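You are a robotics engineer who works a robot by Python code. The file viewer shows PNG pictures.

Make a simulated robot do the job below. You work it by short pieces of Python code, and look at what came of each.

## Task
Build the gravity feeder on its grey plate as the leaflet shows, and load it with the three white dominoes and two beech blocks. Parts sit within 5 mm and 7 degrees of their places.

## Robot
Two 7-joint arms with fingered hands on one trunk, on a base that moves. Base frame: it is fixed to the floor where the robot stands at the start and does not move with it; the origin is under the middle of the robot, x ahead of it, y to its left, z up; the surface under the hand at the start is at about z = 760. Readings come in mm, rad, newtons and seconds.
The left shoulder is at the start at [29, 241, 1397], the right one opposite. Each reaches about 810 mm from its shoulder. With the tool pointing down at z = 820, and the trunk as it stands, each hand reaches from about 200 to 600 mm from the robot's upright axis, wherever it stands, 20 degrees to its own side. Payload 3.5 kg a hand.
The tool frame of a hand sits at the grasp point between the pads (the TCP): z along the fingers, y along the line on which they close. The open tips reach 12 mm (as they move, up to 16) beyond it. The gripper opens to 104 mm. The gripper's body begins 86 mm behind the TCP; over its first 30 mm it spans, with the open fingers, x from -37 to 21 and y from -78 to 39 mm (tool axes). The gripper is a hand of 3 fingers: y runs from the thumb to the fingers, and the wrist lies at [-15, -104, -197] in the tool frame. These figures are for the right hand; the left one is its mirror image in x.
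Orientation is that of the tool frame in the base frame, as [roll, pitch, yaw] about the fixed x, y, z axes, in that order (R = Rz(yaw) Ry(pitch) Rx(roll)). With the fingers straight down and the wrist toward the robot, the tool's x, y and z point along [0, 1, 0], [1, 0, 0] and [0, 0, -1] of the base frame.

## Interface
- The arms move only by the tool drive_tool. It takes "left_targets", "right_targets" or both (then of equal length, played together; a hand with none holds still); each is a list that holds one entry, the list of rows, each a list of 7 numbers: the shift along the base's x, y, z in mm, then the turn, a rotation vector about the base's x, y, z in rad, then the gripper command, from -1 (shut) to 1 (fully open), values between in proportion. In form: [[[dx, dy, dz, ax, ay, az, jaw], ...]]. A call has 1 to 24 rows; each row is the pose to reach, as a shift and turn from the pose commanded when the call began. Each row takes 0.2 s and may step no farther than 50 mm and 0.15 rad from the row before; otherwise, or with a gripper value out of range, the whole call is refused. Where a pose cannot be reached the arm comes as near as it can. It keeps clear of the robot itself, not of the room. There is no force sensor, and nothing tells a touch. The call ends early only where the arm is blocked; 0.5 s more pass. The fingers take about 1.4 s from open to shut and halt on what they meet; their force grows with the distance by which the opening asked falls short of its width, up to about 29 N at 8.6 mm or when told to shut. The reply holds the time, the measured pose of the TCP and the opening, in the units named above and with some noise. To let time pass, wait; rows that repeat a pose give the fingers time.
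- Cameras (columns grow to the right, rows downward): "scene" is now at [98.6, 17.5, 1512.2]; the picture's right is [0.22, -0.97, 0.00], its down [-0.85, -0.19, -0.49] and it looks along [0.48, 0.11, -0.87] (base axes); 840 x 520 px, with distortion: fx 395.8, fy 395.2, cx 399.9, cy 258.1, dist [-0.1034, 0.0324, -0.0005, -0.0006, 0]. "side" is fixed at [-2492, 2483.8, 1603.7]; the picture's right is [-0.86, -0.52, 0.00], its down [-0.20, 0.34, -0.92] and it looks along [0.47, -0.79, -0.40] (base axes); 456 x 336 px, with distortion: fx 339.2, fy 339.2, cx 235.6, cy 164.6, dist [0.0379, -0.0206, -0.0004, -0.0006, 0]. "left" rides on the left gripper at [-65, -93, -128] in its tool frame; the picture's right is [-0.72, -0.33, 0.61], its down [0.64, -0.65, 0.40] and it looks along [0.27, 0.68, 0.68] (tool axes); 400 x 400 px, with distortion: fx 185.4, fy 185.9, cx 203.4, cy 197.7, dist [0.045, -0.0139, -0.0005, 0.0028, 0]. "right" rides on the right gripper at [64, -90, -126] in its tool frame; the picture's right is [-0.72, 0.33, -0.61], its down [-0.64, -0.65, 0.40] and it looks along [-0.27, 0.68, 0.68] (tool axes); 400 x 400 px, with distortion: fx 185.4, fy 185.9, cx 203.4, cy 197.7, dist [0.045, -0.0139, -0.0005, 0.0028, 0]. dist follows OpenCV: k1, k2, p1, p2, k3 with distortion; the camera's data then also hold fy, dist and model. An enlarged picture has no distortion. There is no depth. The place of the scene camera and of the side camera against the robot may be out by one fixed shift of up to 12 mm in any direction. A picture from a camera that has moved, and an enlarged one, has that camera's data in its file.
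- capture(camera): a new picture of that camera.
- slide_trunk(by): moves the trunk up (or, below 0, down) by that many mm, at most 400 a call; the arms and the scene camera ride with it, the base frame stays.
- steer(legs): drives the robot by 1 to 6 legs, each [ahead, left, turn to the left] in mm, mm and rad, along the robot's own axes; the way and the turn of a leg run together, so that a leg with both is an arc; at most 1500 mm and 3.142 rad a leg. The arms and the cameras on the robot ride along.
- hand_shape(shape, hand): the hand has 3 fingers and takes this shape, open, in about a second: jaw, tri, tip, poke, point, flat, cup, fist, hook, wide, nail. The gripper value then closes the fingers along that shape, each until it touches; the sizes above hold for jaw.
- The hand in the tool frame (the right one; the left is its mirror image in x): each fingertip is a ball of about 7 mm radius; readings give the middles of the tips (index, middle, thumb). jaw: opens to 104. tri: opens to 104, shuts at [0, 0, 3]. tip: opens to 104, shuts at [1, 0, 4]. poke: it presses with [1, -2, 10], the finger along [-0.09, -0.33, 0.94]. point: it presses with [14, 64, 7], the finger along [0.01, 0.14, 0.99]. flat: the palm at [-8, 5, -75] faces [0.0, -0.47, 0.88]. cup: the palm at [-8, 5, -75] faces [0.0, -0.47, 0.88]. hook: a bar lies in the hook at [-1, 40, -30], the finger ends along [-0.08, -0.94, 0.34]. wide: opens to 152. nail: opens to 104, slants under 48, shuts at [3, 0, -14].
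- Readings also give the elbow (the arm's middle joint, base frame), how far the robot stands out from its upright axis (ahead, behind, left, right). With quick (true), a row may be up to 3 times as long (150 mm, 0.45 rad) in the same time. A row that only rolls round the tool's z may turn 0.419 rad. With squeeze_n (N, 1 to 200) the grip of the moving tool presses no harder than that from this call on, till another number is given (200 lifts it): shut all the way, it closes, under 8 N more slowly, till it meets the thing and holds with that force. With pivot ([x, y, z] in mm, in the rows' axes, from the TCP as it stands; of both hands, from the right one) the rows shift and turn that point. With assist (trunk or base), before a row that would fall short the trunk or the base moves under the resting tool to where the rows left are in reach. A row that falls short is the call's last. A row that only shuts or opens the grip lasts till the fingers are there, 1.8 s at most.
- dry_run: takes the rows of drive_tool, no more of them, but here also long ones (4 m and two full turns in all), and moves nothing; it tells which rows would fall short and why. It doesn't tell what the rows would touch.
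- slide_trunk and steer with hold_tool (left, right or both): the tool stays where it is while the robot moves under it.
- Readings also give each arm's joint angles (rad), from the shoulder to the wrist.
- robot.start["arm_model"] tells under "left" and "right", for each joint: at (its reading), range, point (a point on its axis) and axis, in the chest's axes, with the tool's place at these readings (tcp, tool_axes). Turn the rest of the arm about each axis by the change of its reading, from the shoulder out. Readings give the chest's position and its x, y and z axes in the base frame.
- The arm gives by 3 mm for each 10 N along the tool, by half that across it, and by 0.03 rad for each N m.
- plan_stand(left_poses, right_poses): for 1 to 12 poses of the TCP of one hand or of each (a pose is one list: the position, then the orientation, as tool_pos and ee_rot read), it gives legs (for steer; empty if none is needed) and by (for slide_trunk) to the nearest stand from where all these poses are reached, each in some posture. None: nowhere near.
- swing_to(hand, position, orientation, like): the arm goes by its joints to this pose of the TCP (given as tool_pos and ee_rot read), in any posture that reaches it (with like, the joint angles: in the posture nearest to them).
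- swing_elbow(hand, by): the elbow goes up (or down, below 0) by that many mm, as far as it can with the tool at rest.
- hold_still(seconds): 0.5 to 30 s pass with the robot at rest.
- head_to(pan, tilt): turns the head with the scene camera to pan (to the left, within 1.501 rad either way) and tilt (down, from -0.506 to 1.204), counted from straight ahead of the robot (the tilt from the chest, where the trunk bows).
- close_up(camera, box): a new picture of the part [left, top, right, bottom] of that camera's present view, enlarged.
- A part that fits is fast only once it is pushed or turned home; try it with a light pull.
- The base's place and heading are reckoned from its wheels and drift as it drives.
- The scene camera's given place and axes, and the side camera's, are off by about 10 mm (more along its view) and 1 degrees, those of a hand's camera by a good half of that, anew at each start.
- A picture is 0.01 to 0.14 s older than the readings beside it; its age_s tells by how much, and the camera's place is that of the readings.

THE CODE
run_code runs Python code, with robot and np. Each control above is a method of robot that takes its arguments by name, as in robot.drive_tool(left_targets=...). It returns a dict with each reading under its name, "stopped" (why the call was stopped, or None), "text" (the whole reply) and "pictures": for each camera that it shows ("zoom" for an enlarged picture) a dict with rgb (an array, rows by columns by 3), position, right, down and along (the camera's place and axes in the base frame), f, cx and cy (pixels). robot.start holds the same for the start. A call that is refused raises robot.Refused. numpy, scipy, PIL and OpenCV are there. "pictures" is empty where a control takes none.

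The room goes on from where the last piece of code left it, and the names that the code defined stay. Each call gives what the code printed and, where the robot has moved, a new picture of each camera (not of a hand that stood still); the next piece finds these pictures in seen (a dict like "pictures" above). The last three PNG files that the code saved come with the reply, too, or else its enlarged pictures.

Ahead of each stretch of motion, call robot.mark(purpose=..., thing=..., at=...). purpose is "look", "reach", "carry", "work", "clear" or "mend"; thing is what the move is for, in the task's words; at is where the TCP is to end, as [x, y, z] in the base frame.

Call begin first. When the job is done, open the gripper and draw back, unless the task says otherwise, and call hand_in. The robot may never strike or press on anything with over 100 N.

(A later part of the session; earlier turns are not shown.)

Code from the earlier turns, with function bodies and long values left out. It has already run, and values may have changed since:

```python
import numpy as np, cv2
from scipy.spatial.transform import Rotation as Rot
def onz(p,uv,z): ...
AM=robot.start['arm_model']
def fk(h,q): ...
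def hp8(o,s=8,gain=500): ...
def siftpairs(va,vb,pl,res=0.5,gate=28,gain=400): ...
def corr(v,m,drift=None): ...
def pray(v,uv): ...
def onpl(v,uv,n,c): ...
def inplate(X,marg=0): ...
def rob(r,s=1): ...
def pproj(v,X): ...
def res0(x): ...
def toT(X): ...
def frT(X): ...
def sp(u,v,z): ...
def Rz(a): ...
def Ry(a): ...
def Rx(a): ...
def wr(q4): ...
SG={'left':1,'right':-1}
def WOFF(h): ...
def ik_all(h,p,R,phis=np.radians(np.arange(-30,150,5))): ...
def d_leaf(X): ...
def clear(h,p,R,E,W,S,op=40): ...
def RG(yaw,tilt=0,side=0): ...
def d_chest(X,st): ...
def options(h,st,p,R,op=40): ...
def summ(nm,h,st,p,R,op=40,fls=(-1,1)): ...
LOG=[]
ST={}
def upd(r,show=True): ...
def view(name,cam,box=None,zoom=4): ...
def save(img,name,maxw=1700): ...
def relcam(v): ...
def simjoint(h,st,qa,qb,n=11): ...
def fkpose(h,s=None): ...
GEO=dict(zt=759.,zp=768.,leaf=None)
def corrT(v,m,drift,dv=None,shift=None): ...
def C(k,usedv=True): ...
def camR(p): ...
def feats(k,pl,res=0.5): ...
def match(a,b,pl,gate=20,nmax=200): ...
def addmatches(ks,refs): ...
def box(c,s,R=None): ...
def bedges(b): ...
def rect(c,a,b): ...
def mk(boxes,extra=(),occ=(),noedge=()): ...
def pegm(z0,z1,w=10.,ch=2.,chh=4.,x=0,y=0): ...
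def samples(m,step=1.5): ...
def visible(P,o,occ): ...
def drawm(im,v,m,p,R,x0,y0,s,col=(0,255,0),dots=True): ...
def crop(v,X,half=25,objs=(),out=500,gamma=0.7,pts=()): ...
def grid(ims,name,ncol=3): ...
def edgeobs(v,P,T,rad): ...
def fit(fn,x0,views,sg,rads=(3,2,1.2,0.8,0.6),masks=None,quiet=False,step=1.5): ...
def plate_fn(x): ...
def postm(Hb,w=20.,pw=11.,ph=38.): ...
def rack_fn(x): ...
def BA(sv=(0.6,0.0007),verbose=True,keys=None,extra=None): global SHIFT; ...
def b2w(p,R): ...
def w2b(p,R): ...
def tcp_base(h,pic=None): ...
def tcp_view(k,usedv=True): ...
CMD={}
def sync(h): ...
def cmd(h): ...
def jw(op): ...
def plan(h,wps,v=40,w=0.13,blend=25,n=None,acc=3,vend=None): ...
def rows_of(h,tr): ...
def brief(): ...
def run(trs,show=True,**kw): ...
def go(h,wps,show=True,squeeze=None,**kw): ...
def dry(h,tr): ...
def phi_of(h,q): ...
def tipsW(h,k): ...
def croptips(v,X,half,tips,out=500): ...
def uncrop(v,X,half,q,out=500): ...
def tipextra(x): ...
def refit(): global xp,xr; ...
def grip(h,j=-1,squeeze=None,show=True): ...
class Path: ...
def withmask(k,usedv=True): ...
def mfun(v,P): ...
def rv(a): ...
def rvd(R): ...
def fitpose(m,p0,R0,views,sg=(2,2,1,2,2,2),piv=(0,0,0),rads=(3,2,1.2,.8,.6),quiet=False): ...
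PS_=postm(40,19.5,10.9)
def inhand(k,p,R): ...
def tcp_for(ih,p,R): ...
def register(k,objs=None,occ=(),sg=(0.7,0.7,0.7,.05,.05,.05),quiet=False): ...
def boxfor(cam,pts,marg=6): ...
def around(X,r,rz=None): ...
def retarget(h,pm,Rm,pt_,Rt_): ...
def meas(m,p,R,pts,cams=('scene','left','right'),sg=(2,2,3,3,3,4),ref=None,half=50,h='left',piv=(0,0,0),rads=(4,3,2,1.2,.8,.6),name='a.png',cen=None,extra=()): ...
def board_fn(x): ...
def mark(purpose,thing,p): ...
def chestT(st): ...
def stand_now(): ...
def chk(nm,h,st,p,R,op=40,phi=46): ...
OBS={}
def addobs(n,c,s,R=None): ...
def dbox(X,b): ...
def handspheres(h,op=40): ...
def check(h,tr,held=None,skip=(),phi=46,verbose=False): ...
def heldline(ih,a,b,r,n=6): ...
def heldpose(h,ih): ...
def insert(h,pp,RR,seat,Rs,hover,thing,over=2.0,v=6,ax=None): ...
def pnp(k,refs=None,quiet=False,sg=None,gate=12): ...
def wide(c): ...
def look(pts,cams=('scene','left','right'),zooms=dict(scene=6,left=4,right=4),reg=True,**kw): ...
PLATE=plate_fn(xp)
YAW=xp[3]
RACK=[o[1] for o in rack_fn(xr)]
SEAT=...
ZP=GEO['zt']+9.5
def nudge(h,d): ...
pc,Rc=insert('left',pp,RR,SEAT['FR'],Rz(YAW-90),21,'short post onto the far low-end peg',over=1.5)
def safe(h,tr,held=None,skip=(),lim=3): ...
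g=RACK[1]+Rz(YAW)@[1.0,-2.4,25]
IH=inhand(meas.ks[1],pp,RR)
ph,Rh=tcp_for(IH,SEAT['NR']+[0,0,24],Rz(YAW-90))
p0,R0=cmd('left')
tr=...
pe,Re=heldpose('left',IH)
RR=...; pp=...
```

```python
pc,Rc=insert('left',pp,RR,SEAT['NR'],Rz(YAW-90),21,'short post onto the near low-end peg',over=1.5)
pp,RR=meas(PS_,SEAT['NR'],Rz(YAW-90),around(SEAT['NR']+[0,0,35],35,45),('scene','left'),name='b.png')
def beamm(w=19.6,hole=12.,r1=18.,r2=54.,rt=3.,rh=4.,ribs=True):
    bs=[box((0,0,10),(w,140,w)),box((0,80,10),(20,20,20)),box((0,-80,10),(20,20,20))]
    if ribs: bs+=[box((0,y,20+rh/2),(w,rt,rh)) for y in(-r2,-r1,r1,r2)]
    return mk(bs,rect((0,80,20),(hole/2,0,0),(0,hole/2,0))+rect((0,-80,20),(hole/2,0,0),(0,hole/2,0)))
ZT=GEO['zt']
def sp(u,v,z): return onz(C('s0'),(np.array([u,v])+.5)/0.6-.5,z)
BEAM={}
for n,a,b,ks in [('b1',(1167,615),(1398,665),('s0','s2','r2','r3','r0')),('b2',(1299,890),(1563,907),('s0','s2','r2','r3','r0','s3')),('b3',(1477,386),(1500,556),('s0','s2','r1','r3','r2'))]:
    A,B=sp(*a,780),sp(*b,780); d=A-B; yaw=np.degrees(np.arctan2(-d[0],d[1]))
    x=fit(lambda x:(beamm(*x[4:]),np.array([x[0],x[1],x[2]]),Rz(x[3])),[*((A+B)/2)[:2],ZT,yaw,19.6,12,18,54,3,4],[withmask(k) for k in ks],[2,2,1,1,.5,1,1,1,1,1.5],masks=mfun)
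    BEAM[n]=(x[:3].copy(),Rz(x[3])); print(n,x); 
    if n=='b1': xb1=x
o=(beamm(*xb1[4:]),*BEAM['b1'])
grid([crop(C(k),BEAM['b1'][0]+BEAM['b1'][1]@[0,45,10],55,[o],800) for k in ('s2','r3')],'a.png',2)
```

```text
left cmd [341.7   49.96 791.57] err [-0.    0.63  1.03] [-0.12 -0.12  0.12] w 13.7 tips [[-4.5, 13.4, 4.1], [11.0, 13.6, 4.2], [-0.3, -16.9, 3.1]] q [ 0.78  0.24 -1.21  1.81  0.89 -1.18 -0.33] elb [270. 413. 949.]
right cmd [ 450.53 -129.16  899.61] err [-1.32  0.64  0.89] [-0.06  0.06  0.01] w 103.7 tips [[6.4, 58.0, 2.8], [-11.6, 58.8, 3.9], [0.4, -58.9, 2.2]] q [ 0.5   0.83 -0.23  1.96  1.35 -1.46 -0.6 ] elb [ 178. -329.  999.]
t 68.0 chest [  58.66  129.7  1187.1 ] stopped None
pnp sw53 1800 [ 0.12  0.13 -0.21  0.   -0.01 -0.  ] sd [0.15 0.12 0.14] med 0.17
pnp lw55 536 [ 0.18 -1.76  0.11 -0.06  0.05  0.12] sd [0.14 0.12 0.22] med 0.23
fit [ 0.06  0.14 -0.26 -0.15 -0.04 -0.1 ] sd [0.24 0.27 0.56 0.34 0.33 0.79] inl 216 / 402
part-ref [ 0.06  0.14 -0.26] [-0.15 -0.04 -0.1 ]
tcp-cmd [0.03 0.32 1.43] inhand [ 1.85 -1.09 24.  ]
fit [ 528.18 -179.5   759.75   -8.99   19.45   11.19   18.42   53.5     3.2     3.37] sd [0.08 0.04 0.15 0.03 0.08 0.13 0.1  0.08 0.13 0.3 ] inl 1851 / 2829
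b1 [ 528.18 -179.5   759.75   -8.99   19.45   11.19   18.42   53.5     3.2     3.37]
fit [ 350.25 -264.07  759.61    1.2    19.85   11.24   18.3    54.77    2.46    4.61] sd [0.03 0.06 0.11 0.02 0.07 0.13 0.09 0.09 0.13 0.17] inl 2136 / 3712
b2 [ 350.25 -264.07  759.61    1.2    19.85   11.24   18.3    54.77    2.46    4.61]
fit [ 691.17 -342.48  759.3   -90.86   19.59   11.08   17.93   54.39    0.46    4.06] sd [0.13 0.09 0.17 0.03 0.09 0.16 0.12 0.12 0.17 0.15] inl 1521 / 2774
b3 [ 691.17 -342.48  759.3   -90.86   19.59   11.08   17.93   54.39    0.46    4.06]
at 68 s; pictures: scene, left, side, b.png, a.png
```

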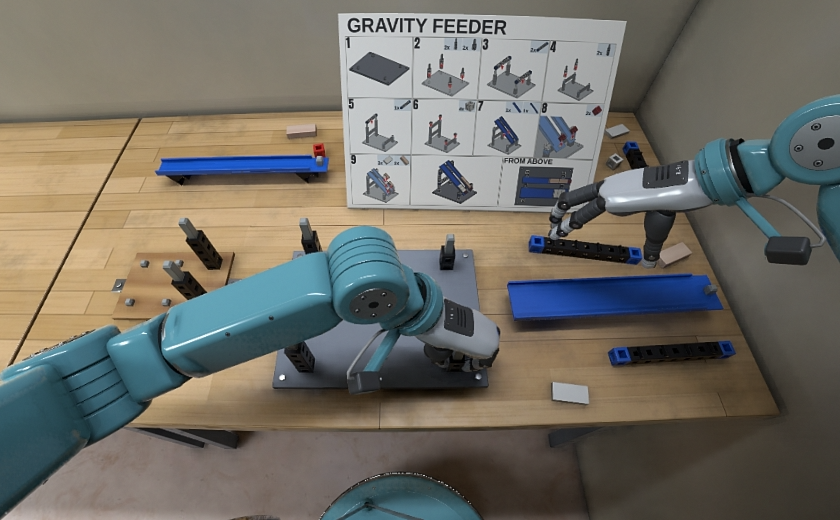

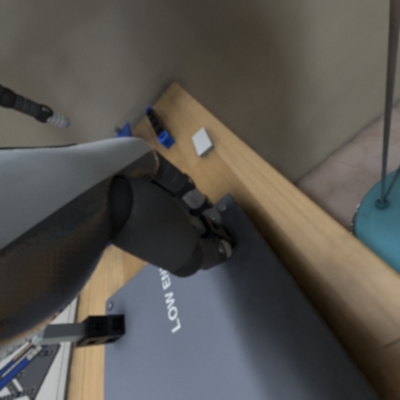

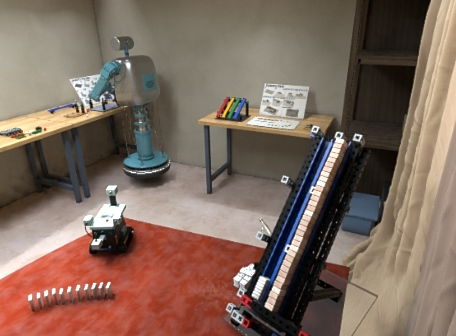

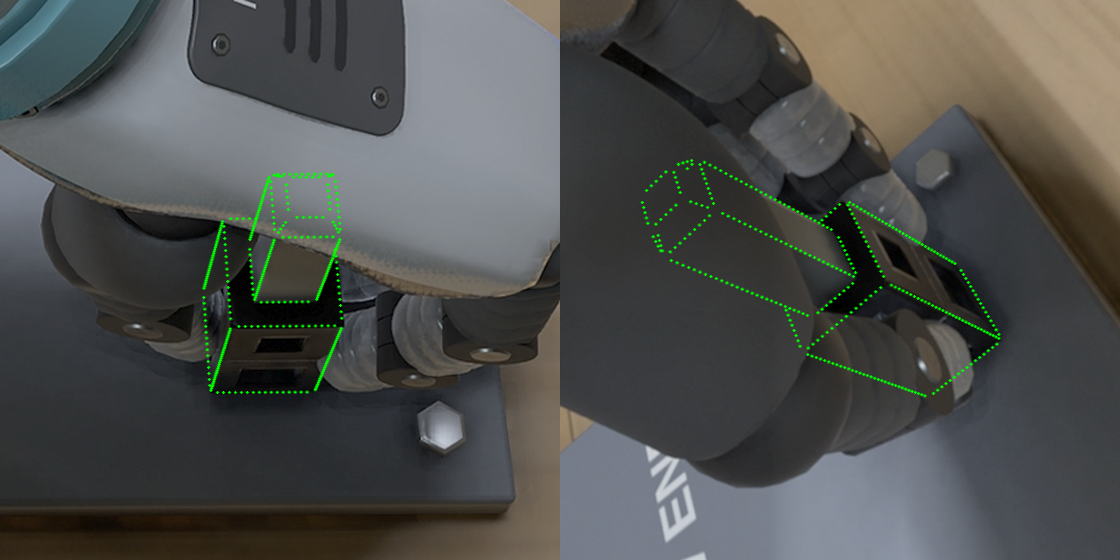

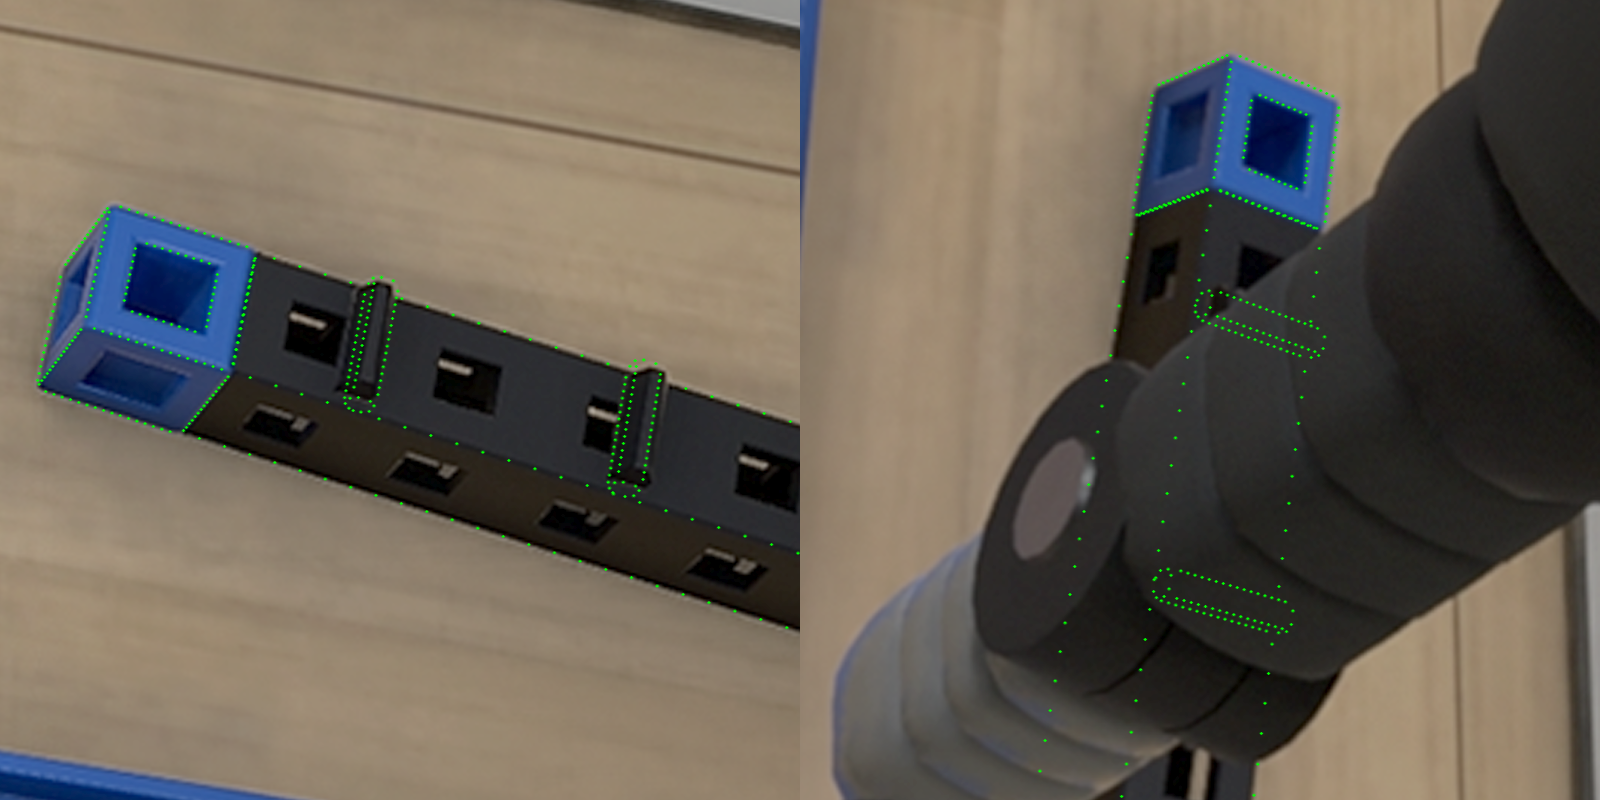

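```python
BM=beamm(19.6,11.3,18,54,3,4.5); BM0=beamm(19.6,11.3,ribs=False)
BM0['occ']=BM['occ']
addobs('NR',SEAT['NR']+[0,0,39],(20,20,78))
addobs('wide',(433,-195,780),(58,325,42),Rz(1.8)); addobs('narrow',(700,405,780),(36,325,42),Rz(0))
mark('clear','short post',pc+[0,0,90]); grip('left',jw(42),show=False)
tl=plan('left',[([pc[0],pc[1],880],RG(YAW-90)),([400,160,932],None),([RACK[0][0]-2.3,RACK[0][1]-1,932],RG(YAW-90))],v=[40,45,45],blend=[15,30])
safe('left',tl)
b,Rb=BEAM['b1']; yb=rvd(Rb)[2]; Rg=RG(yb); g=np.r_[b[:2],ZT+15.5]+Rg@[5,0.8,0]
tr=plan('right',[(g+[-5,0,85],Rg,jw(42)),(g+[0,0,45],Rg),(g,Rg)],v=[40,35,22],blend=[20,10])
check('right',tr,verbose=True)
```

```text
14 rows {'mg': (0.27, 13), 'table': (32.41, 0), 'rk0': (35.75, 11), 'NL': (42.01, 0), 'NR': (10.14, 0)}
0 [ 453. -131.  898.] [ 0.49  0.8  -0.21  1.96  1.31 -1.48 -0.57] [ 176. -324.  992.]
1 [ 458. -133.  896.] [ 0.47  0.8  -0.2   1.97  1.26 -1.45 -0.5 ] [ 172. -324.  990.]
2 [ 465. -138.  892.] [ 0.45  0.8  -0.19  1.98  1.18 -1.41 -0.4 ] [ 168. -323.  988.]
3 [ 472. -142.  888.] [ 0.43  0.79 -0.19  2.    1.1  -1.38 -0.28] [ 164. -322.  985.]
4 [ 479. -146.  885.] [ 0.42  0.78 -0.19  2.01  1.02 -1.36 -0.16] [ 162. -321.  983.]
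5 [ 486. -151.  881.] [ 0.41  0.78 -0.2   2.02  0.92 -1.35 -0.04] [ 161. -319.  980.]
6 [ 493. -155.  877.] [ 0.41  0.77 -0.22  2.02  0.83 -1.35  0.09] [ 162. -316.  978.]
7 [ 500. -159.  874.] [ 0.42  0.76 -0.24  2.02  0.74 -1.35  0.22] [ 164. -313.  976.]
8 [ 507. -164.  870.] [ 0.43  0.74 -0.27  2.02  0.64 -1.37  0.35] [ 168. -310.  975.]
9 [ 513. -168.  866.] [ 0.45  0.73 -0.31  2.    0.55 -1.4   0.48] [ 173. -306.  973.]
10 [ 519. -171.  861.] [ 0.47  0.71 -0.35  1.99  0.47 -1.43  0.6 ] [ 178. -301.  971.]
11 [ 526. -174.  847.] [ 0.48  0.69 -0.38  1.94  0.41 -1.41  0.67] [ 181. -296.  968.]
12 [ 530. -175.  817.] [ 0.45  0.67 -0.4   1.87  0.37 -1.33  0.66] [ 175. -290.  960.]
13 [ 530. -175.  796.] [ 0.43  0.65 -0.41  1.82  0.34 -1.27  0.66] [ 171. -286.  955.]
14 [ 530. -175.  782.] [ 0.41  0.64 -0.42  1.79  0.32 -1.23  0.66] [ 168. -283.  952.]
15 [ 530. -175.  775.] [ 0.41  0.64 -0.43  1.78  0.31 -1.21  0.66] [ 167. -282.  951.]
16 rows {'mg': (0.49, 5), 'wall': (18.39, 1), 'leaf': (43.18, 15), 'table': (4.0, 15), 'wide': (18.01, 15)}
at 70 s; pictures: scene, left, side
```

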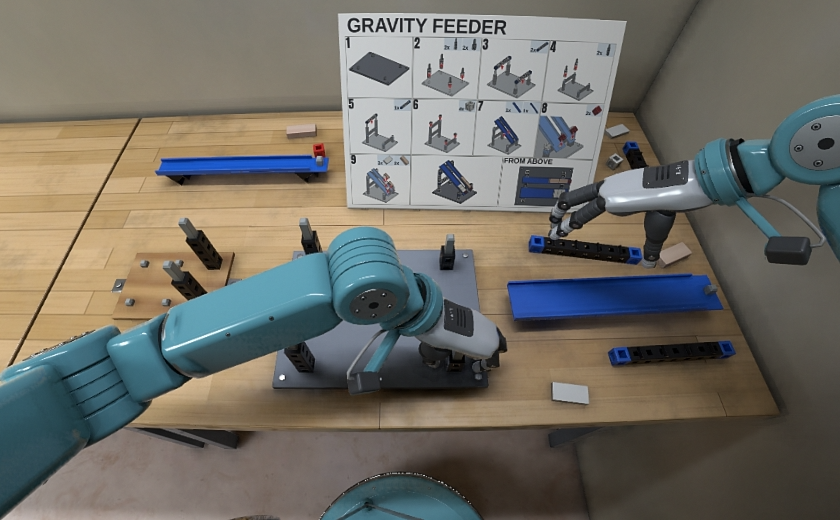

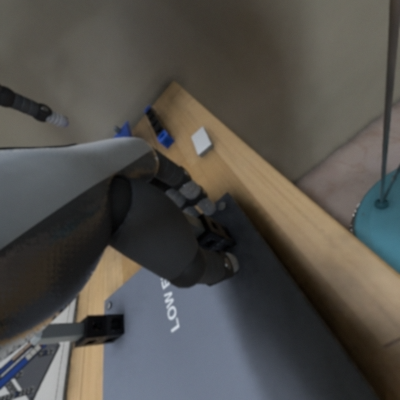

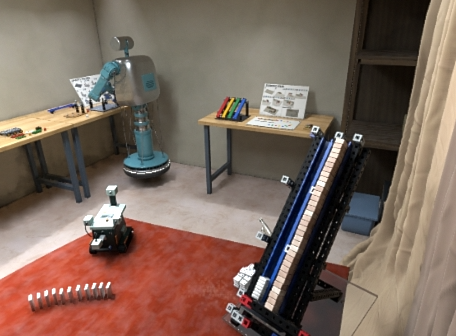

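```python
last=None
for L in LOG:
    q=np.array(L['left_joint angles'])
    if last is None or abs(q-last).max()>0.03:
        p,R=b2w(np.array(L['left_tool_pos']),Rot.from_euler('xyz',L['left_ee_rot']).as_matrix()); print(L['time_s'],p.round(),round(np.degrees(np.arctan2(R[1,1],R[0,1]))),'phi',round(phi_of('left',q),1),q)
    last=q
```

```text
0.0 [ 411.  232. 1042.] -7 phi 40.2 [-0.05  0.6  -0.13  2.27  0.35 -1.42  0.46]
8.8 [513. 537. 919.] 0 phi 44.5 [ 0.29  0.6  -0.2   1.28  0.64 -0.84 -0.01]
12.7 [513. 537. 919.] 0 phi 45.1 [ 0.38  0.88  0.02  1.92  0.81 -1.41  0.26]
15.5 [513. 538. 832.] 0 phi 46.1 [ 0.26  0.79 -0.02  1.8   0.7  -1.19  0.19]
20.9 [508. 247. 856.] 1 phi 48.2 [ 0.77  0.44 -0.86  1.96  0.29 -1.65  0.95]
22.5 [508. 247. 832.] 2 phi 48.3 [ 0.72  0.45 -0.89  1.94  0.21 -1.57  0.98]
26.4 [508. 247. 832.] -1 phi 48.5 [ 0.71  0.46 -0.87  1.94  0.24 -1.52  0.93]
32.5 [514. 477. 833.] 0 phi 63.1 [ 0.42  0.98 -0.43  1.91  0.66 -1.1   0.58]
38.6 [343. 249. 855.] -92 phi 58.2 [ 0.58  0.8  -0.74  2.22  1.28 -1.31 -0.6 ]
40.4 [343. 249. 832.] -97 phi 58.6 [ 0.57  0.79 -0.77  2.14  1.33 -1.29 -0.74]
46.6 [444. 538. 792.] -1 phi 92.0 [ 0.14  1.34 -0.51  1.96  0.64 -0.68  0.83]
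52.7 [501.  49. 818.] -89 phi 47.6 [ 1.    0.05 -0.99  1.19  1.18 -1.18 -0.76]
54.2 [500.  51. 793.] -90 phi 47.1 [ 0.98  0.04 -0.99  1.13  1.18 -1.13 -0.84]
60.1 [443. 479. 790.] 0 phi 74.9 [ 0.08  1.1  -0.37  2.07  0.51 -0.94  0.78]
66.5 [342.  50. 819.] -90 phi 50.7 [ 0.81  0.23 -1.19  1.88  0.87 -1.26 -0.24]
68.0 [342.  51. 793.] -92 phi 50.9 [ 0.78  0.24 -1.21  1.81  0.89 -1.18 -0.33]
at 70 s; pictures: none, as the robot has not moved
```

```python
def simarm(h,q,tr,st=None,Wt=np.ones(7),floor=None,gain=0.3,sub=3,start=None,Lw=300.):
    c,Rc=chestT(st or stand_now()); q=np.array(q,float); out=[]; p0,R0,_,_=fk(h,q)
    for p,R,*_ in tr:
        p1=(np.array(p)-c)@Rc; R1=Rc.T@R; dr=Rot.from_matrix(R1@R0.T).as_rotvec()
        for s in range(1,sub+1):
            pt=p0+(p1-p0)*s/sub; Rt=Rot.from_rotvec(dr*s/sub).as_matrix()@R0
            for it in range(2):
                pc_,Rc_,P,A=fk(h,q); J=np.vstack([np.cross(A,pc_-P).T/Lw,A.T]); e=np.r_[(pt-pc_)/Lw,Rot.from_matrix(Rt@Rc_.T).as_rotvec()]
                Ji=(J/Wt).T@np.linalg.inv((J/Wt)@J.T+1e-5*np.eye(6)); dq=Ji@e
                if it==0 and floor is not None:
                    ph=phi_of(h,q)
                    if ph<floor:
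                        n=np.linalg.svd(J)[2][-1]; d=(phi_of(h,q+n*1e-4)-ph)/1e-4; dq+=n*(floor-ph)/d*gain
                q=q+dq
        p0,R0=p1,R1; out.append(q.copy())
    return np.array(out)
def lin(wps,n=6):
    out=[]
    for a,b in zip(wps,wps[1:]):
        for t in np.arange(1,n+1)/n: v=np.array(a)*(1-t)+np.array(b)*t; out.append((v[:3],RG(v[3])))
    return out
def qat(t): return np.array([L for L in LOG if L['time_s']==t][0]['left_joint angles'])
TESTS=[(15.5,20.9,[(513,538,832,0),(513,538,975,0),(508,277,975,0),(508,247,856,1)]),(26.4,32.5,[(508,247,832,-1),(508,247,930,0),(513,478,930,0),(513,478,832,0)]),
(32.5,38.6,[(513,478,832,0),(513,478,972,-8),(400,350,972,-62),(343,249,906,-92),(343,249,855,-92)]),(40.4,46.6,[(343,249,832,-97),(343,249,928,-97),(400,440,935,-30),(443,538,895,0),(443,538,792,0)]),
(46.6,52.7,[(443,538,792,0),(443,533,935,-5),(470,200,935,-70),(501,55,877,-89),(501,49,818,-89)]),(54.2,60.1,[(500,51,793,-90),(500,51,875,-90),(485,130,930,-80),(450,400,930,-15),(443,479,915,0),(443,479,790,0)]),(60.1,66.5,[(443,479,790,0),(443,479,935,-5),(385,170,935,-75),(342,53,877,-90),(342,50,819,-90)])]
st=stand_now()
print('true',[round(phi_of('left',qat(b))) for a,b,w in TESTS])
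for Wt in [np.ones(7),np.array([2,2,1,1,1,1,1.]),np.array([1,1,1,1,3,3,3.]),np.array([4,4,2,2,1,1,1.])]:
    for fl in (None,47):
        print(Wt,fl,[round(phi_of('left',simarm('left',qat(a),lin(w),st,Wt,fl)[-1])) for a,b,w in TESTS])
```

```text
true [48, 63, 58, 92, 48, 75, 51]
[1. 1. 1. 1. 1. 1. 1.] None [42, 61, 58, 91, 48, 73, 50]
[1. 1. 1. 1. 1. 1. 1.] 47 [48, 61, 58, 91, 48, 73, 50]
[2. 2. 1. 1. 1. 1. 1.] None [47, 55, 59, 70, 53, 61, 54]
[2. 2. 1. 1. 1. 1. 1.] 47 [51, 57, 59, 70, 53, 62, 54]
[1. 1. 1. 1. 3. 3. 3.] None [47, 54, 62, 55, 103, 54, 61]
[1. 1. 1. 1. 3. 3. 3.] 47 [48, 54, 62, 55, 103, 54, 61]
[4. 4. 2. 2. 1. 1. 1.] None [47, 57, 58, 80, 51, 66, 52]
[4. 4. 2. 2. 1. 1. 1.] 47 [51, 60, 58, 80, 51, 72, 52]
at 70 s; pictures: none, as the robot has not moved
```

```python
def check(h,tr,held=None,skip=(),verbose=False,q0=None,st=None,floor=47):
    st=st or stand_now(); c,Rc=chestT(st); worst={}
    def put(k,v,i):
        if k not in worst or v<worst[k][0]: worst[k]=(round(float(v),2),i)
    Qs=simarm(h,ST[h+'_joint angles'] if q0 is None else q0,tr,st,floor=floor); rg=AM[h]['rng']
    for i,((p,R,j),q) in enumerate(zip(tr,Qs)):
        op=max(20 if held is not None else 0,(j+1)*52); cs,r=handspheres(h,op); X=p+cs@R.T
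        put('reach',581-np.linalg.norm((p+R@WOFF(h)-c)@Rc-[20,240.5*SG[h],0]),i)
        mg=np.minimum(q-rg[:,0],rg[:,1]-q); put('mg',mg.min(),i); P=c+fk(h,q)[2]@Rc.T; S,E,W=P[1],P[3],P[5]; t=np.linspace(0,1,7)[:,None]
        X=np.vstack([X,E+(W-E)*t,S+(E-S)*t[3:]]); rr=np.r_[r,[70,50,48,48,48,48,58],[55,55,55,70]]
        if verbose: print(i,p.round(),q.round(2),E.round(),round(phi_of(h,q)))
        put('chest',(d_chest(X[:-4],st)-rr[:-4]).min(),i)
        if held is not None: X=np.vstack([X,p+np.array(held[0])@R.T]); rr=np.r_[rr,np.full(len(held[0]),held[1])]
        put('wall',(X[:,1]+412-rr).min(),i); put('leaf',(d_leaf(X)-rr).min(),i); put('back',(903-X[:,0]-rr).min(),i); put('table',np.where(X[:,0]>230,X[:,2]-GEO['zt']-rr,999).min(),i)
        for n,b in OBS.items():
            if n not in skip: put(n,(dbox(X,b)-rr).min(),i)
    print(len(tr),'rows, end phi',round(phi_of(h,Qs[-1])),'q',Qs[-1].round(2),{k:v for k,v in worst.items() if v[0]<60}); check.q=Qs[-1]; check.worst=worst
check('right',tr,verbose=True)
check('left',tl)
```

```text
0 [ 453. -131.  898.] [ 0.5   0.82 -0.23  1.96  1.32 -1.45 -0.57] [ 175. -328.  997.] 48
1 [ 458. -133.  896.] [ 0.48  0.82 -0.22  1.97  1.27 -1.42 -0.5 ] [ 172. -328.  995.] 48
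2 [ 465. -138.  892.] [ 0.45  0.82 -0.21  1.98  1.2  -1.39 -0.39] [ 167. -327.  992.] 48
3 [ 472. -142.  888.] [ 0.43  0.81 -0.2   2.    1.11 -1.37 -0.27] [ 164. -325.  988.] 47
4 [ 479. -146.  885.] [ 0.42  0.79 -0.2   2.01  1.02 -1.35 -0.16] [ 162. -322.  984.] 46
5 [ 486. -151.  881.] [ 0.41  0.78 -0.2   2.02  0.92 -1.35 -0.03] [ 161. -319.  981.] 46
6 [ 493. -155.  877.] [ 0.41  0.76 -0.22  2.02  0.83 -1.35  0.09] [ 162. -316.  978.] 46
7 [ 500. -159.  874.] [ 0.42  0.75 -0.24  2.02  0.73 -1.36  0.21] [ 164. -312.  975.] 45
8 [ 507. -164.  870.] [ 0.43  0.73 -0.26  2.02  0.64 -1.38  0.34] [ 168. -308.  973.] 45
9 [ 513. -168.  866.] [ 0.45  0.72 -0.3   2.    0.55 -1.4   0.46] [ 173. -303.  971.] 45
10 [ 519. -171.  861.] [ 0.47  0.7  -0.33  1.99  0.46 -1.43  0.59] [ 178. -298.  968.] 45
11 [ 526. -174.  847.] [ 0.48  0.69 -0.37  1.94  0.4  -1.42  0.66] [ 181. -295.  966.] 45
12 [ 530. -175.  817.] [ 0.45  0.68 -0.41  1.87  0.37 -1.32  0.67] [ 176. -291.  962.] 47
13 [ 530. -175.  796.] [ 0.43  0.67 -0.43  1.82  0.34 -1.26  0.68] [ 172. -288.  957.] 47
14 [ 530. -175.  782.] [ 0.42  0.66 -0.44  1.79  0.32 -1.22  0.68] [ 169. -286.  954.] 47
15 [ 530. -175.  775.] [ 0.41  0.65 -0.44  1.78  0.31 -1.2   0.68] [ 168. -284.  953.] 47
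16 rows, end phi 47 q [ 0.41  0.65 -0.44  1.78  0.31 -1.2   0.68] {'mg': (0.49, 5), 'wall': (13.66, 0), 'leaf': (43.18, 15), 'table': (4.0, 15), 'wide': (18.01, 15)}
14 rows, end phi 63 q [ 0.8   1.05 -0.55  1.79  1.77 -1.5  -1.05] {'mg': (0.47, 7), 'table': (32.41, 0), 'rk0': (35.75, 11), 'NL': (46.4, 0), 'NR': (10.14, 0)}
at 70 s; pictures: none, as the robot has not moved
```

```python
mark('reach','first cross beam',g); run({'left':tl,'right':tr},False)
grip('right',squeeze=15)
def beampts(p,R): return [p+R@[a*14,b*95,c] for a in(-1,1) for b in(-1,1) for c in(0,25)]
pp,RR=meas(BM0,*BEAM['b1'],beampts(*BEAM['b1']),('scene','right'),sg=(2,1,.5,2,.5,2),h='right',half=110,piv=(0,0,10))
```

```text
left cmd [438.53 419.72 932.  ] err [-0.07  2.18  0.3 ] [-0.2   0.17 -0.09] w 38.7 tips [[-5.7, 28.2, 3.5], [12.3, 27.7, 4.2], [0.7, -29.2, 2.8]] q [ 0.8   1.06 -0.55  1.79  1.78 -1.5  -1.05] elb [ 200.  628. 1072.]
right cmd [ 529.75 -174.68  775.28] err [0.49 1.1  0.02] [ 0.38  0.21 -0.13] w 14.7 tips [[6.3, 16.9, 4.0], [-11.0, 8.6, 2.2], [-1.1, -11.5, 1.6]] q [ 0.35  0.53 -0.29  1.78  0.27 -1.24  0.54] elb [ 162. -257.  930.]
t 75.2 chest [  58.84  129.57 1187.1 ] stopped None
pnp sw57 1800 [ 0.    0.09 -0.2   0.   -0.02  0.  ] sd [0.13 0.12 0.1 ] med 0.17
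pnp rw59 979 [ 0.63 -0.13 -0.32 -0.05  0.1  -0.04] sd [0.06 0.08 0.1 ] med 0.25
fit [-1.1  -0.21 -0.02  0.42 -0.    0.95] sd [0.32 0.2  0.38 0.3  0.47 0.26] inl 138 / 799
part-ref [-1.1  -0.14 -0.02] [ 0.42 -0.    0.95]
tcp-cmd [ 0.31 -0.61 -0.31] inhand [-4.83 -2.2  15.22]
at 75 s; pictures: scene, right, left, side, a.png
```

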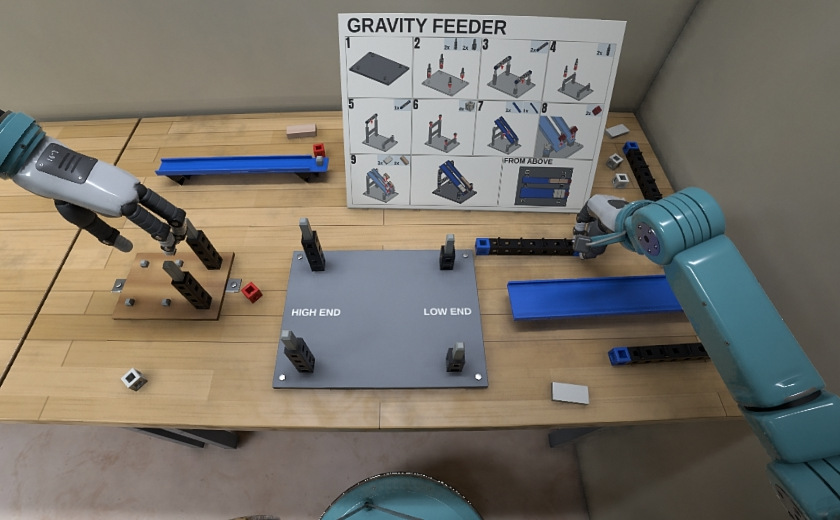

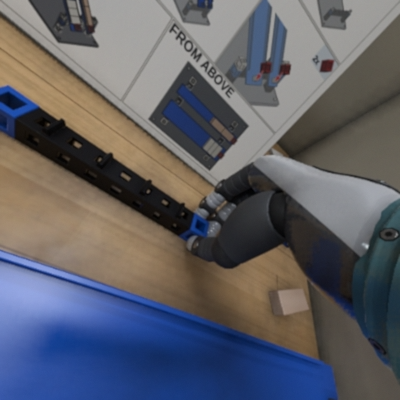

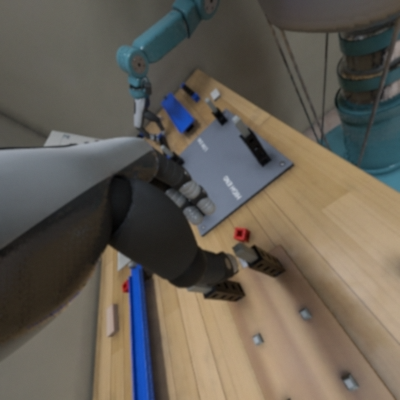

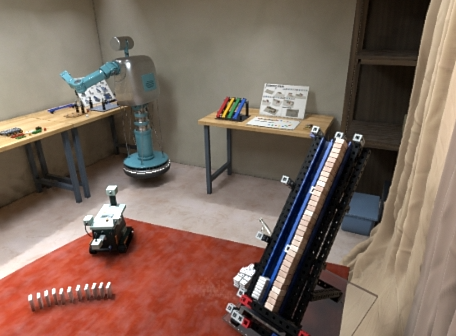

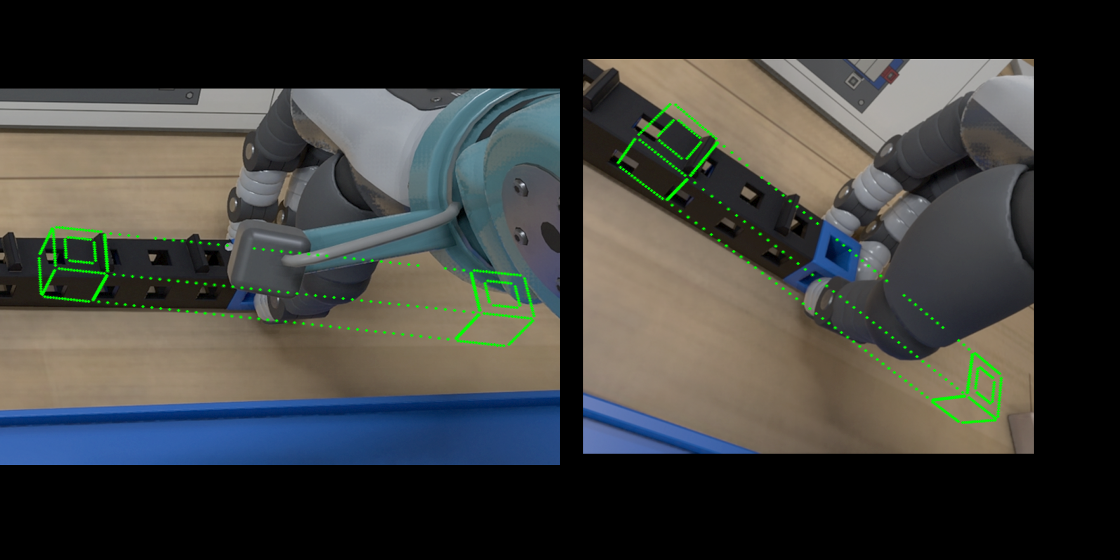

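```python
for L in LOG[-3:]: print(L['time_s'],b2w(np.array(L['right_tool_pos']),np.eye(3))[0],L['right_gripper_width'],L['right_fingertips'],L['right_joint angles'],L['stopped'])
print([k for k in LOG[-1] if k not in LOG[0]],[k for k in LOG[-2] if k not in LOG[0]])
print(LOG[-2]['text']); print(LOG[-1]['text'])
p1=np.array([528,-98,ZT]); 
pp,RR=meas(BM0,p1,Rz(-1),beampts(p1,Rz(0)),('scene','right','left'),sg=(4,6,1,3,1,3),h='right',half=110,piv=(0,0,10),rads=(7,5,3,2,1.2,.8,.6))
grid([crop(C(k),cmd('right')[0],35,[],700) for k in meas.ks[:2]],'b.png',2)
```

```text
69.6 [ 449.3  -128.63  900.4 ] 103.7 [[6.4, 58.0, 2.8], [-11.6, 58.8, 3.9], [0.4, -58.9, 2.2]] [0.501, 0.827, -0.234, 1.958, 1.346, -1.463, -0.597] None
73.3 [ 530.25 -173.48  775.  ] 42.0 [[5.6, 28.0, 3.6], [-11.1, 27.7, 3.3], [0.4, -29.1, 2.5]] [0.353, 0.531, -0.293, 1.778, 0.265, -1.241, 0.539] None
75.2 [ 530.24 -173.58  775.3 ] 14.7 [[6.3, 16.9, 4.0], [-11.0, 8.6, 2.2], [-1.1, -11.5, 1.6]] [0.353, 0.531, -0.293, 1.78, 0.265, -1.243, 0.539] None
["right joints allow a turn about the tool's z of"] ["left joints allow a turn about the tool's z of", "right joints allow a turn about the tool's z of"]
time_s: 73.3
left_tool_pos: [381.3, 474.3, 932.3]
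left_ee_rot: [3.138, 0.003, 0.12]
left_gripper_width: 38.7
left_shape: jaw
left_fingertips: [[-5.7, 28.2, 3.5], [12.3, 27.7, 4.2], [0.7, -29.2, 2.8]]
left_joint angles: [0.794, 1.058, -0.545, 1.789, 1.78, -1.501, -1.054]
left_elbow: [119.0, 648.3, 1072.5]
right_tool_pos: [548.0, -104.7, 775.0]
right_ee_rot: [-3.137, -0.006, 1.539]
right_gripper_width: 42.0
right_shape: jaw
right_fingertips: [[5.6, 28.0, 3.6], [-11.1, 27.7, 3.3], [0.4, -29.1, 2.5]]
right_joint angles: [0.353, 0.531, -0.293, 1.778, 0.265, -1.241, 0.539]
right_elbow: [193.5, -234.7, 930.4]
left joints allow a turn about the tool's z of: [2.443, -2.269]
right joints allow a turn about the tool's z of: [2.618, -2.269]
trunk travel left (down, up): [-282.0, 472.0]
robot x, y, heading: [-6.2, 130.1, 0.12]
stands out: [584.0, 240.0, 571.0, 458.0]
chest position: [41.9, 136.0, 1187.1]
chest axes: [[0.9824, 0.121, -0.1423], [-0.1222, 0.9925, 0.0], [0.1412, 0.0174, 0.9898]]
head pan, tilt: [0.002, 1.002]
time_s: 75.2
left_tool_pos: [381.3, 474.2, 932.3]
left_ee_rot: [3.138, 0.003, 0.12]
left_gripper_width: 38.7
left_shape: jaw
left_fingertips: [[-5.7, 28.2, 3.5], [12.3, 27.7, 4.2], [0.7, -29.2, 2.8]]
left_joint angles: [0.796, 1.058, -0.545, 1.789, 1.778, -1.501, -1.054]
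left_elbow: [119.0, 648.3, 1072.5]
right_tool_pos: [548.0, -104.8, 775.3]
right_ee_rot: [-3.137, -0.006, 1.539]
right_gripper_width: 14.7
right_shape: jaw
right_fingertips: [[6.3, 16.9, 4.0], [-11.0, 8.6, 2.2], [-1.1, -11.5, 1.6]]
right_joint angles: [0.353, 0.531, -0.293, 1.78, 0.265, -1.243, 0.539]
right_elbow: [193.5, -234.7, 930.4]
right joints allow a turn about the tool's z of: [2.618, -2.269]
trunk travel left (down, up): [-282.0, 472.0]
robot x, y, heading: [-6.2, 130.1, 0.12]
stands out: [572.0, 240.0, 571.0, 458.0]
chest position: [41.9, 136.0, 1187.1]
chest axes: [[0.9824, 0.121, -0.1423], [-0.1222, 0.9925, 0.0], [0.1413, 0.0174, 0.9898]]
head pan, tilt: [0.002, 1.002]
pnp lw63 741 [-1.52 -1.58 -0.97 -0.01 -0.09  0.03] sd [0.18 0.16 0.14] med 0.22
fit [ 4.32  2.37 -1.07 -0.29 -1.44  0.29] sd [0.18 0.14 0.22 0.17 0.65 0.14] inl 166 / 1156
part-ref [ 4.57  2.32 -1.06] [-0.29 -1.44  0.29]
tcp-cmd [ 0.31 -0.61 -0.31] inhand [78.94 -9.97 16.65]
at 75 s; pictures: a.png, b.png
```

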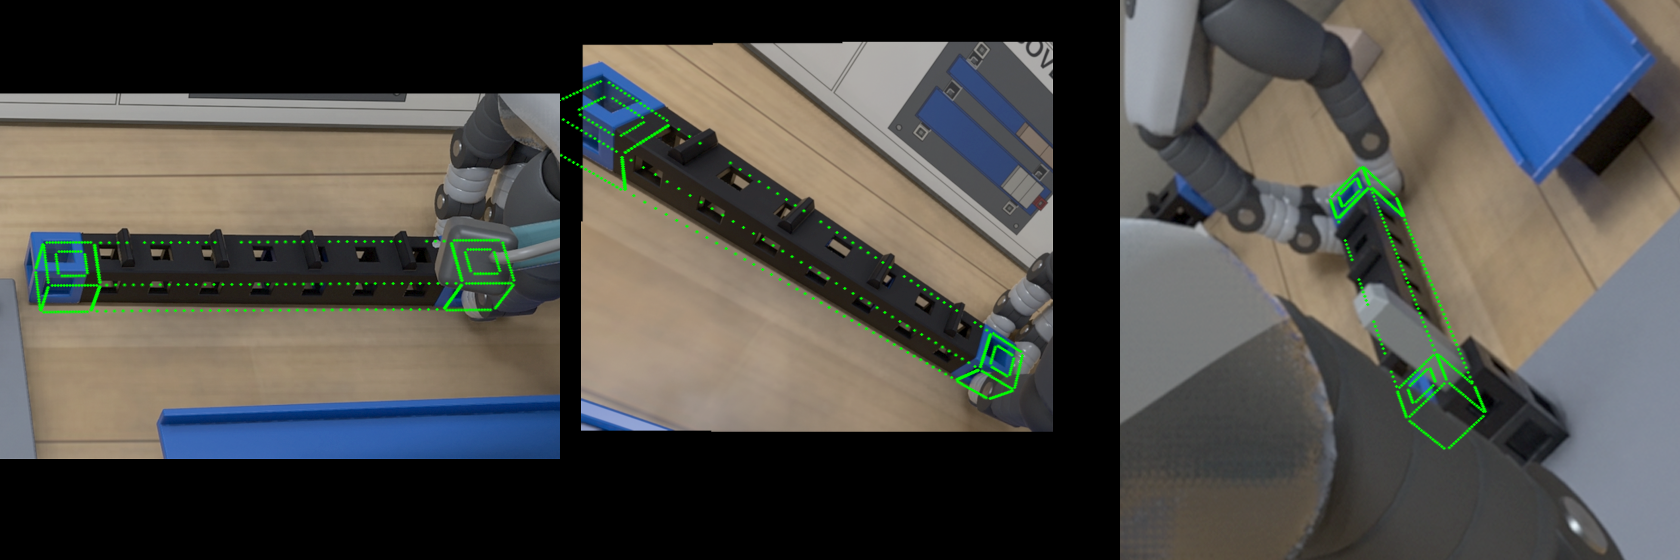

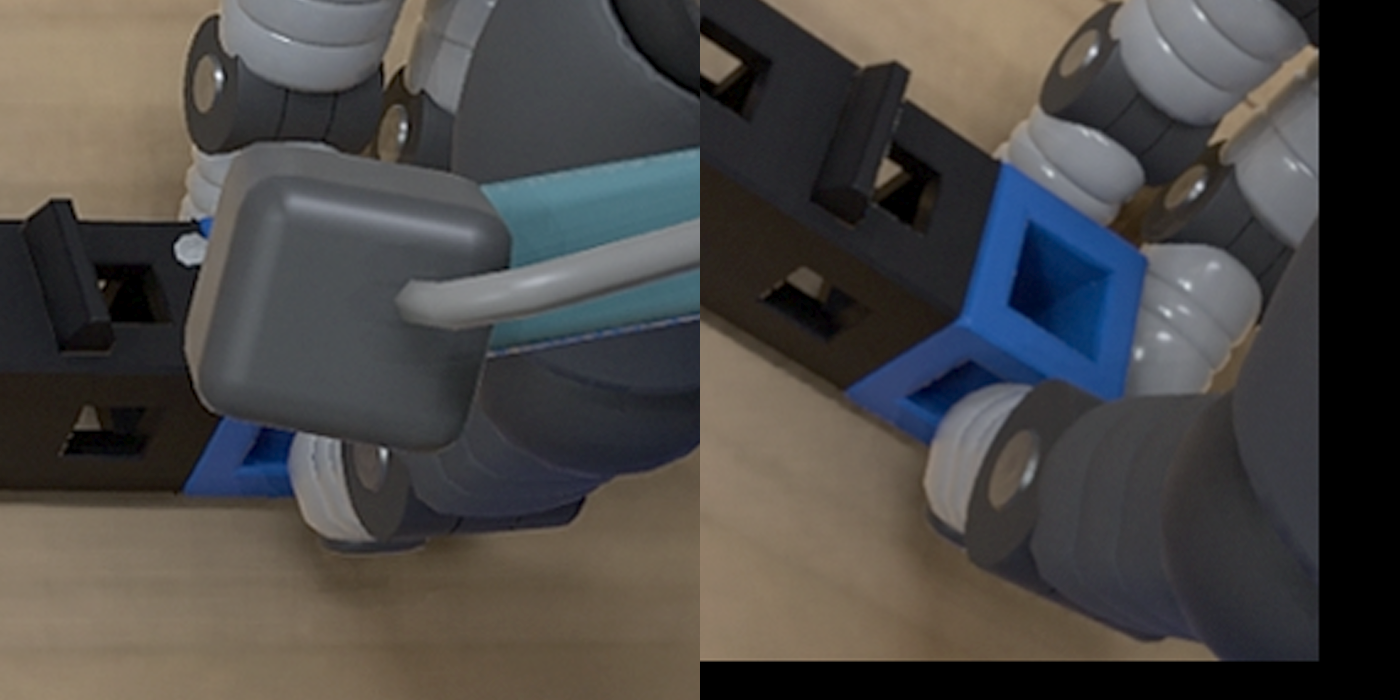

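```python
mark('mend','first cross beam',[535,-95,775])
r=grip('right',jw(46)); print(r['pictures'].keys())
p1=np.array([536,-95,ZT])
pp,RR=meas(BM0,p1,Rz(-1),beampts(p1,Rz(0)),('scene','right'),sg=(3,3,.3,.3,.3,2),h='right',half=110,piv=(0,0,10),rads=(5,3,2,1.2,.8,.6))
print(pp,rvd(RR))
```

```text
left cmd [438.53 419.72 932.  ] err [-0.07  2.18  0.3 ] [-0.2   0.17 -0.09] w 38.7 tips [[-5.7, 28.2, 3.5], [12.3, 27.7, 4.2], [0.7, -29.2, 2.8]] q [ 0.8   1.06 -0.55  1.79  1.78 -1.5  -1.05] elb [ 200.  628. 1072.]
right cmd [ 529.75 -174.68  775.28] err [0.49 1.1  0.12] [ 0.38  0.21 -0.13] w 44.7 tips [[6.0, 30.3, 3.9], [-12.3, 29.9, 3.9], [-0.1, -30.0, 3.1]] q [ 0.35  0.53 -0.29  1.78  0.27 -1.24  0.54] elb [ 162. -257.  931.]
t 76.7 chest [  58.74  129.59 1187.1 ] stopped None
dict_keys([])
pnp sw65 1800 [ 0.05  0.08 -0.22  0.   -0.01  0.  ] sd [0.13 0.12 0.1 ] med 0.17
pnp rw67 882 [ 0.64 -0.04 -0.39 -0.06  0.09 -0.06] sd [0.06 0.08 0.11] med 0.23
fit [ 0.46  0.53 -0.   -0.02  0.03 -1.88] sd [0.14 0.15 0.2  0.19 0.27 0.14] inl 420 / 832
part-ref [ 0.46  0.53 -0.  ] [-0.02  0.03 -1.88]
tcp-cmd [ 0.36 -0.55 -0.24] inhand [80.69 -6.37 15.64]
[536.46 -94.47 759.77] [-0.02  0.03 -2.88]
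at 77 s; pictures: scene, right, side, a.png
```

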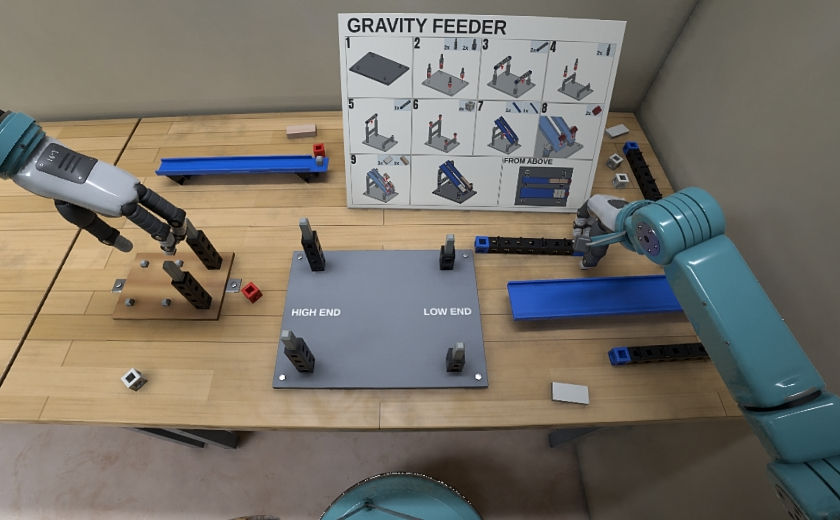

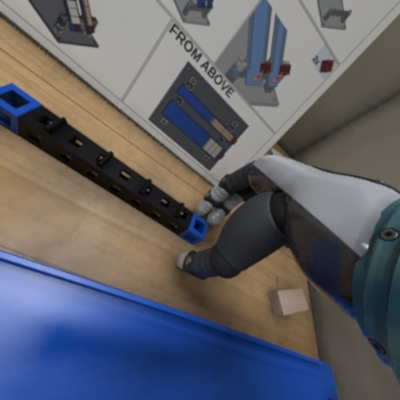

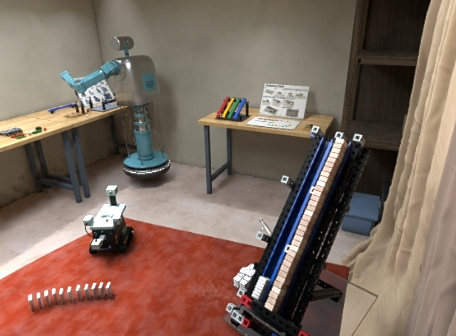

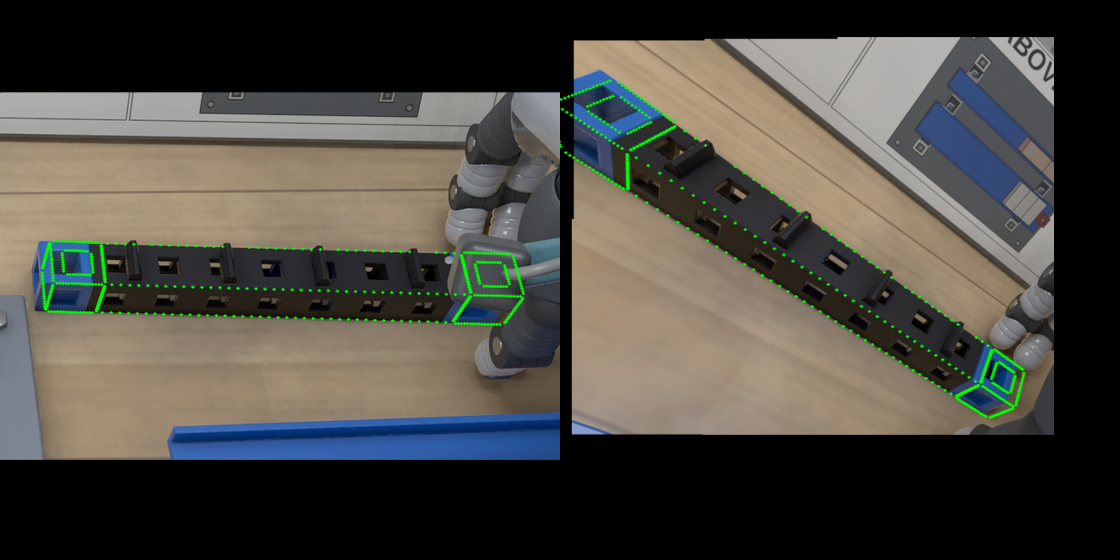

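```python
BM1=dict(seg=list(BM0['seg']),occ=BM['occ'])
for y in (-40,0,40): BM1['seg']+=rect((0,y,19.8),(4,0,0),(0,4,0))
for y in range(-60,61,20):
    for sx in(-1,1): BM1['seg']+=rect((sx*9.8,y,10),(0,4,0),(0,0,4))
def score(m,p,R,views):
    P,T=samples(m); P=P@R.T+p; T=T@R.T; occ=[dict(c=R@b['c']+p,h=b['h'],R=R@b['R']) for b in m['occ']]; s=0
    for v in views:
        i=np.where(visible(P,v['position'],occ)&mfun(v,P)&((P-v['position'])@v['along']>20))[0]
        if len(i): uv,n,w,ppm=edgeobs(v,P[i],T[i],0.8); s+=(w*np.exp(-0.5*(((pproj(v,P[i])-uv)*n).sum(1)/ppm/0.3)**2)).sum()
    return s
def multifit(m,p,R,views,starts,**kw):
    res=[]
    for s in starts:
        s=np.r_[s,np.zeros(6-len(s))]; piv=np.array(kw.get('piv',(0,0,0)),float); R1=R@rv(s[3:]); p1=p+R@piv+R@s[:3]-R1@piv
        a,b=fitpose(m,p1,R1,views,quiet=True,**kw); res.append((score(m,a,b,views),a,b))
    res.sort(key=lambda t:-t[0]); print('scores',[round(r[0]) for r in res]); return res[0][1:]
vs=[withmask(k) for k in meas.ks]
pp,RR=multifit(BM1,pp,RR,vs,[(0,d,0) for d in(-3,0,3,6)],sg=(3,3,.3,.3,.3,2),piv=(0,0,10))
print(pp,rvd(RR)); grid([crop(v,pp,110,[(BM1,pp,RR)],750) for v in vs],'a.png',2)
```

```text
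scores [922, 922, 513, 436]
[536.58 -90.06 759.85] [-0.02  0.07 -2.88]
at 77 s; pictures: a.png
```

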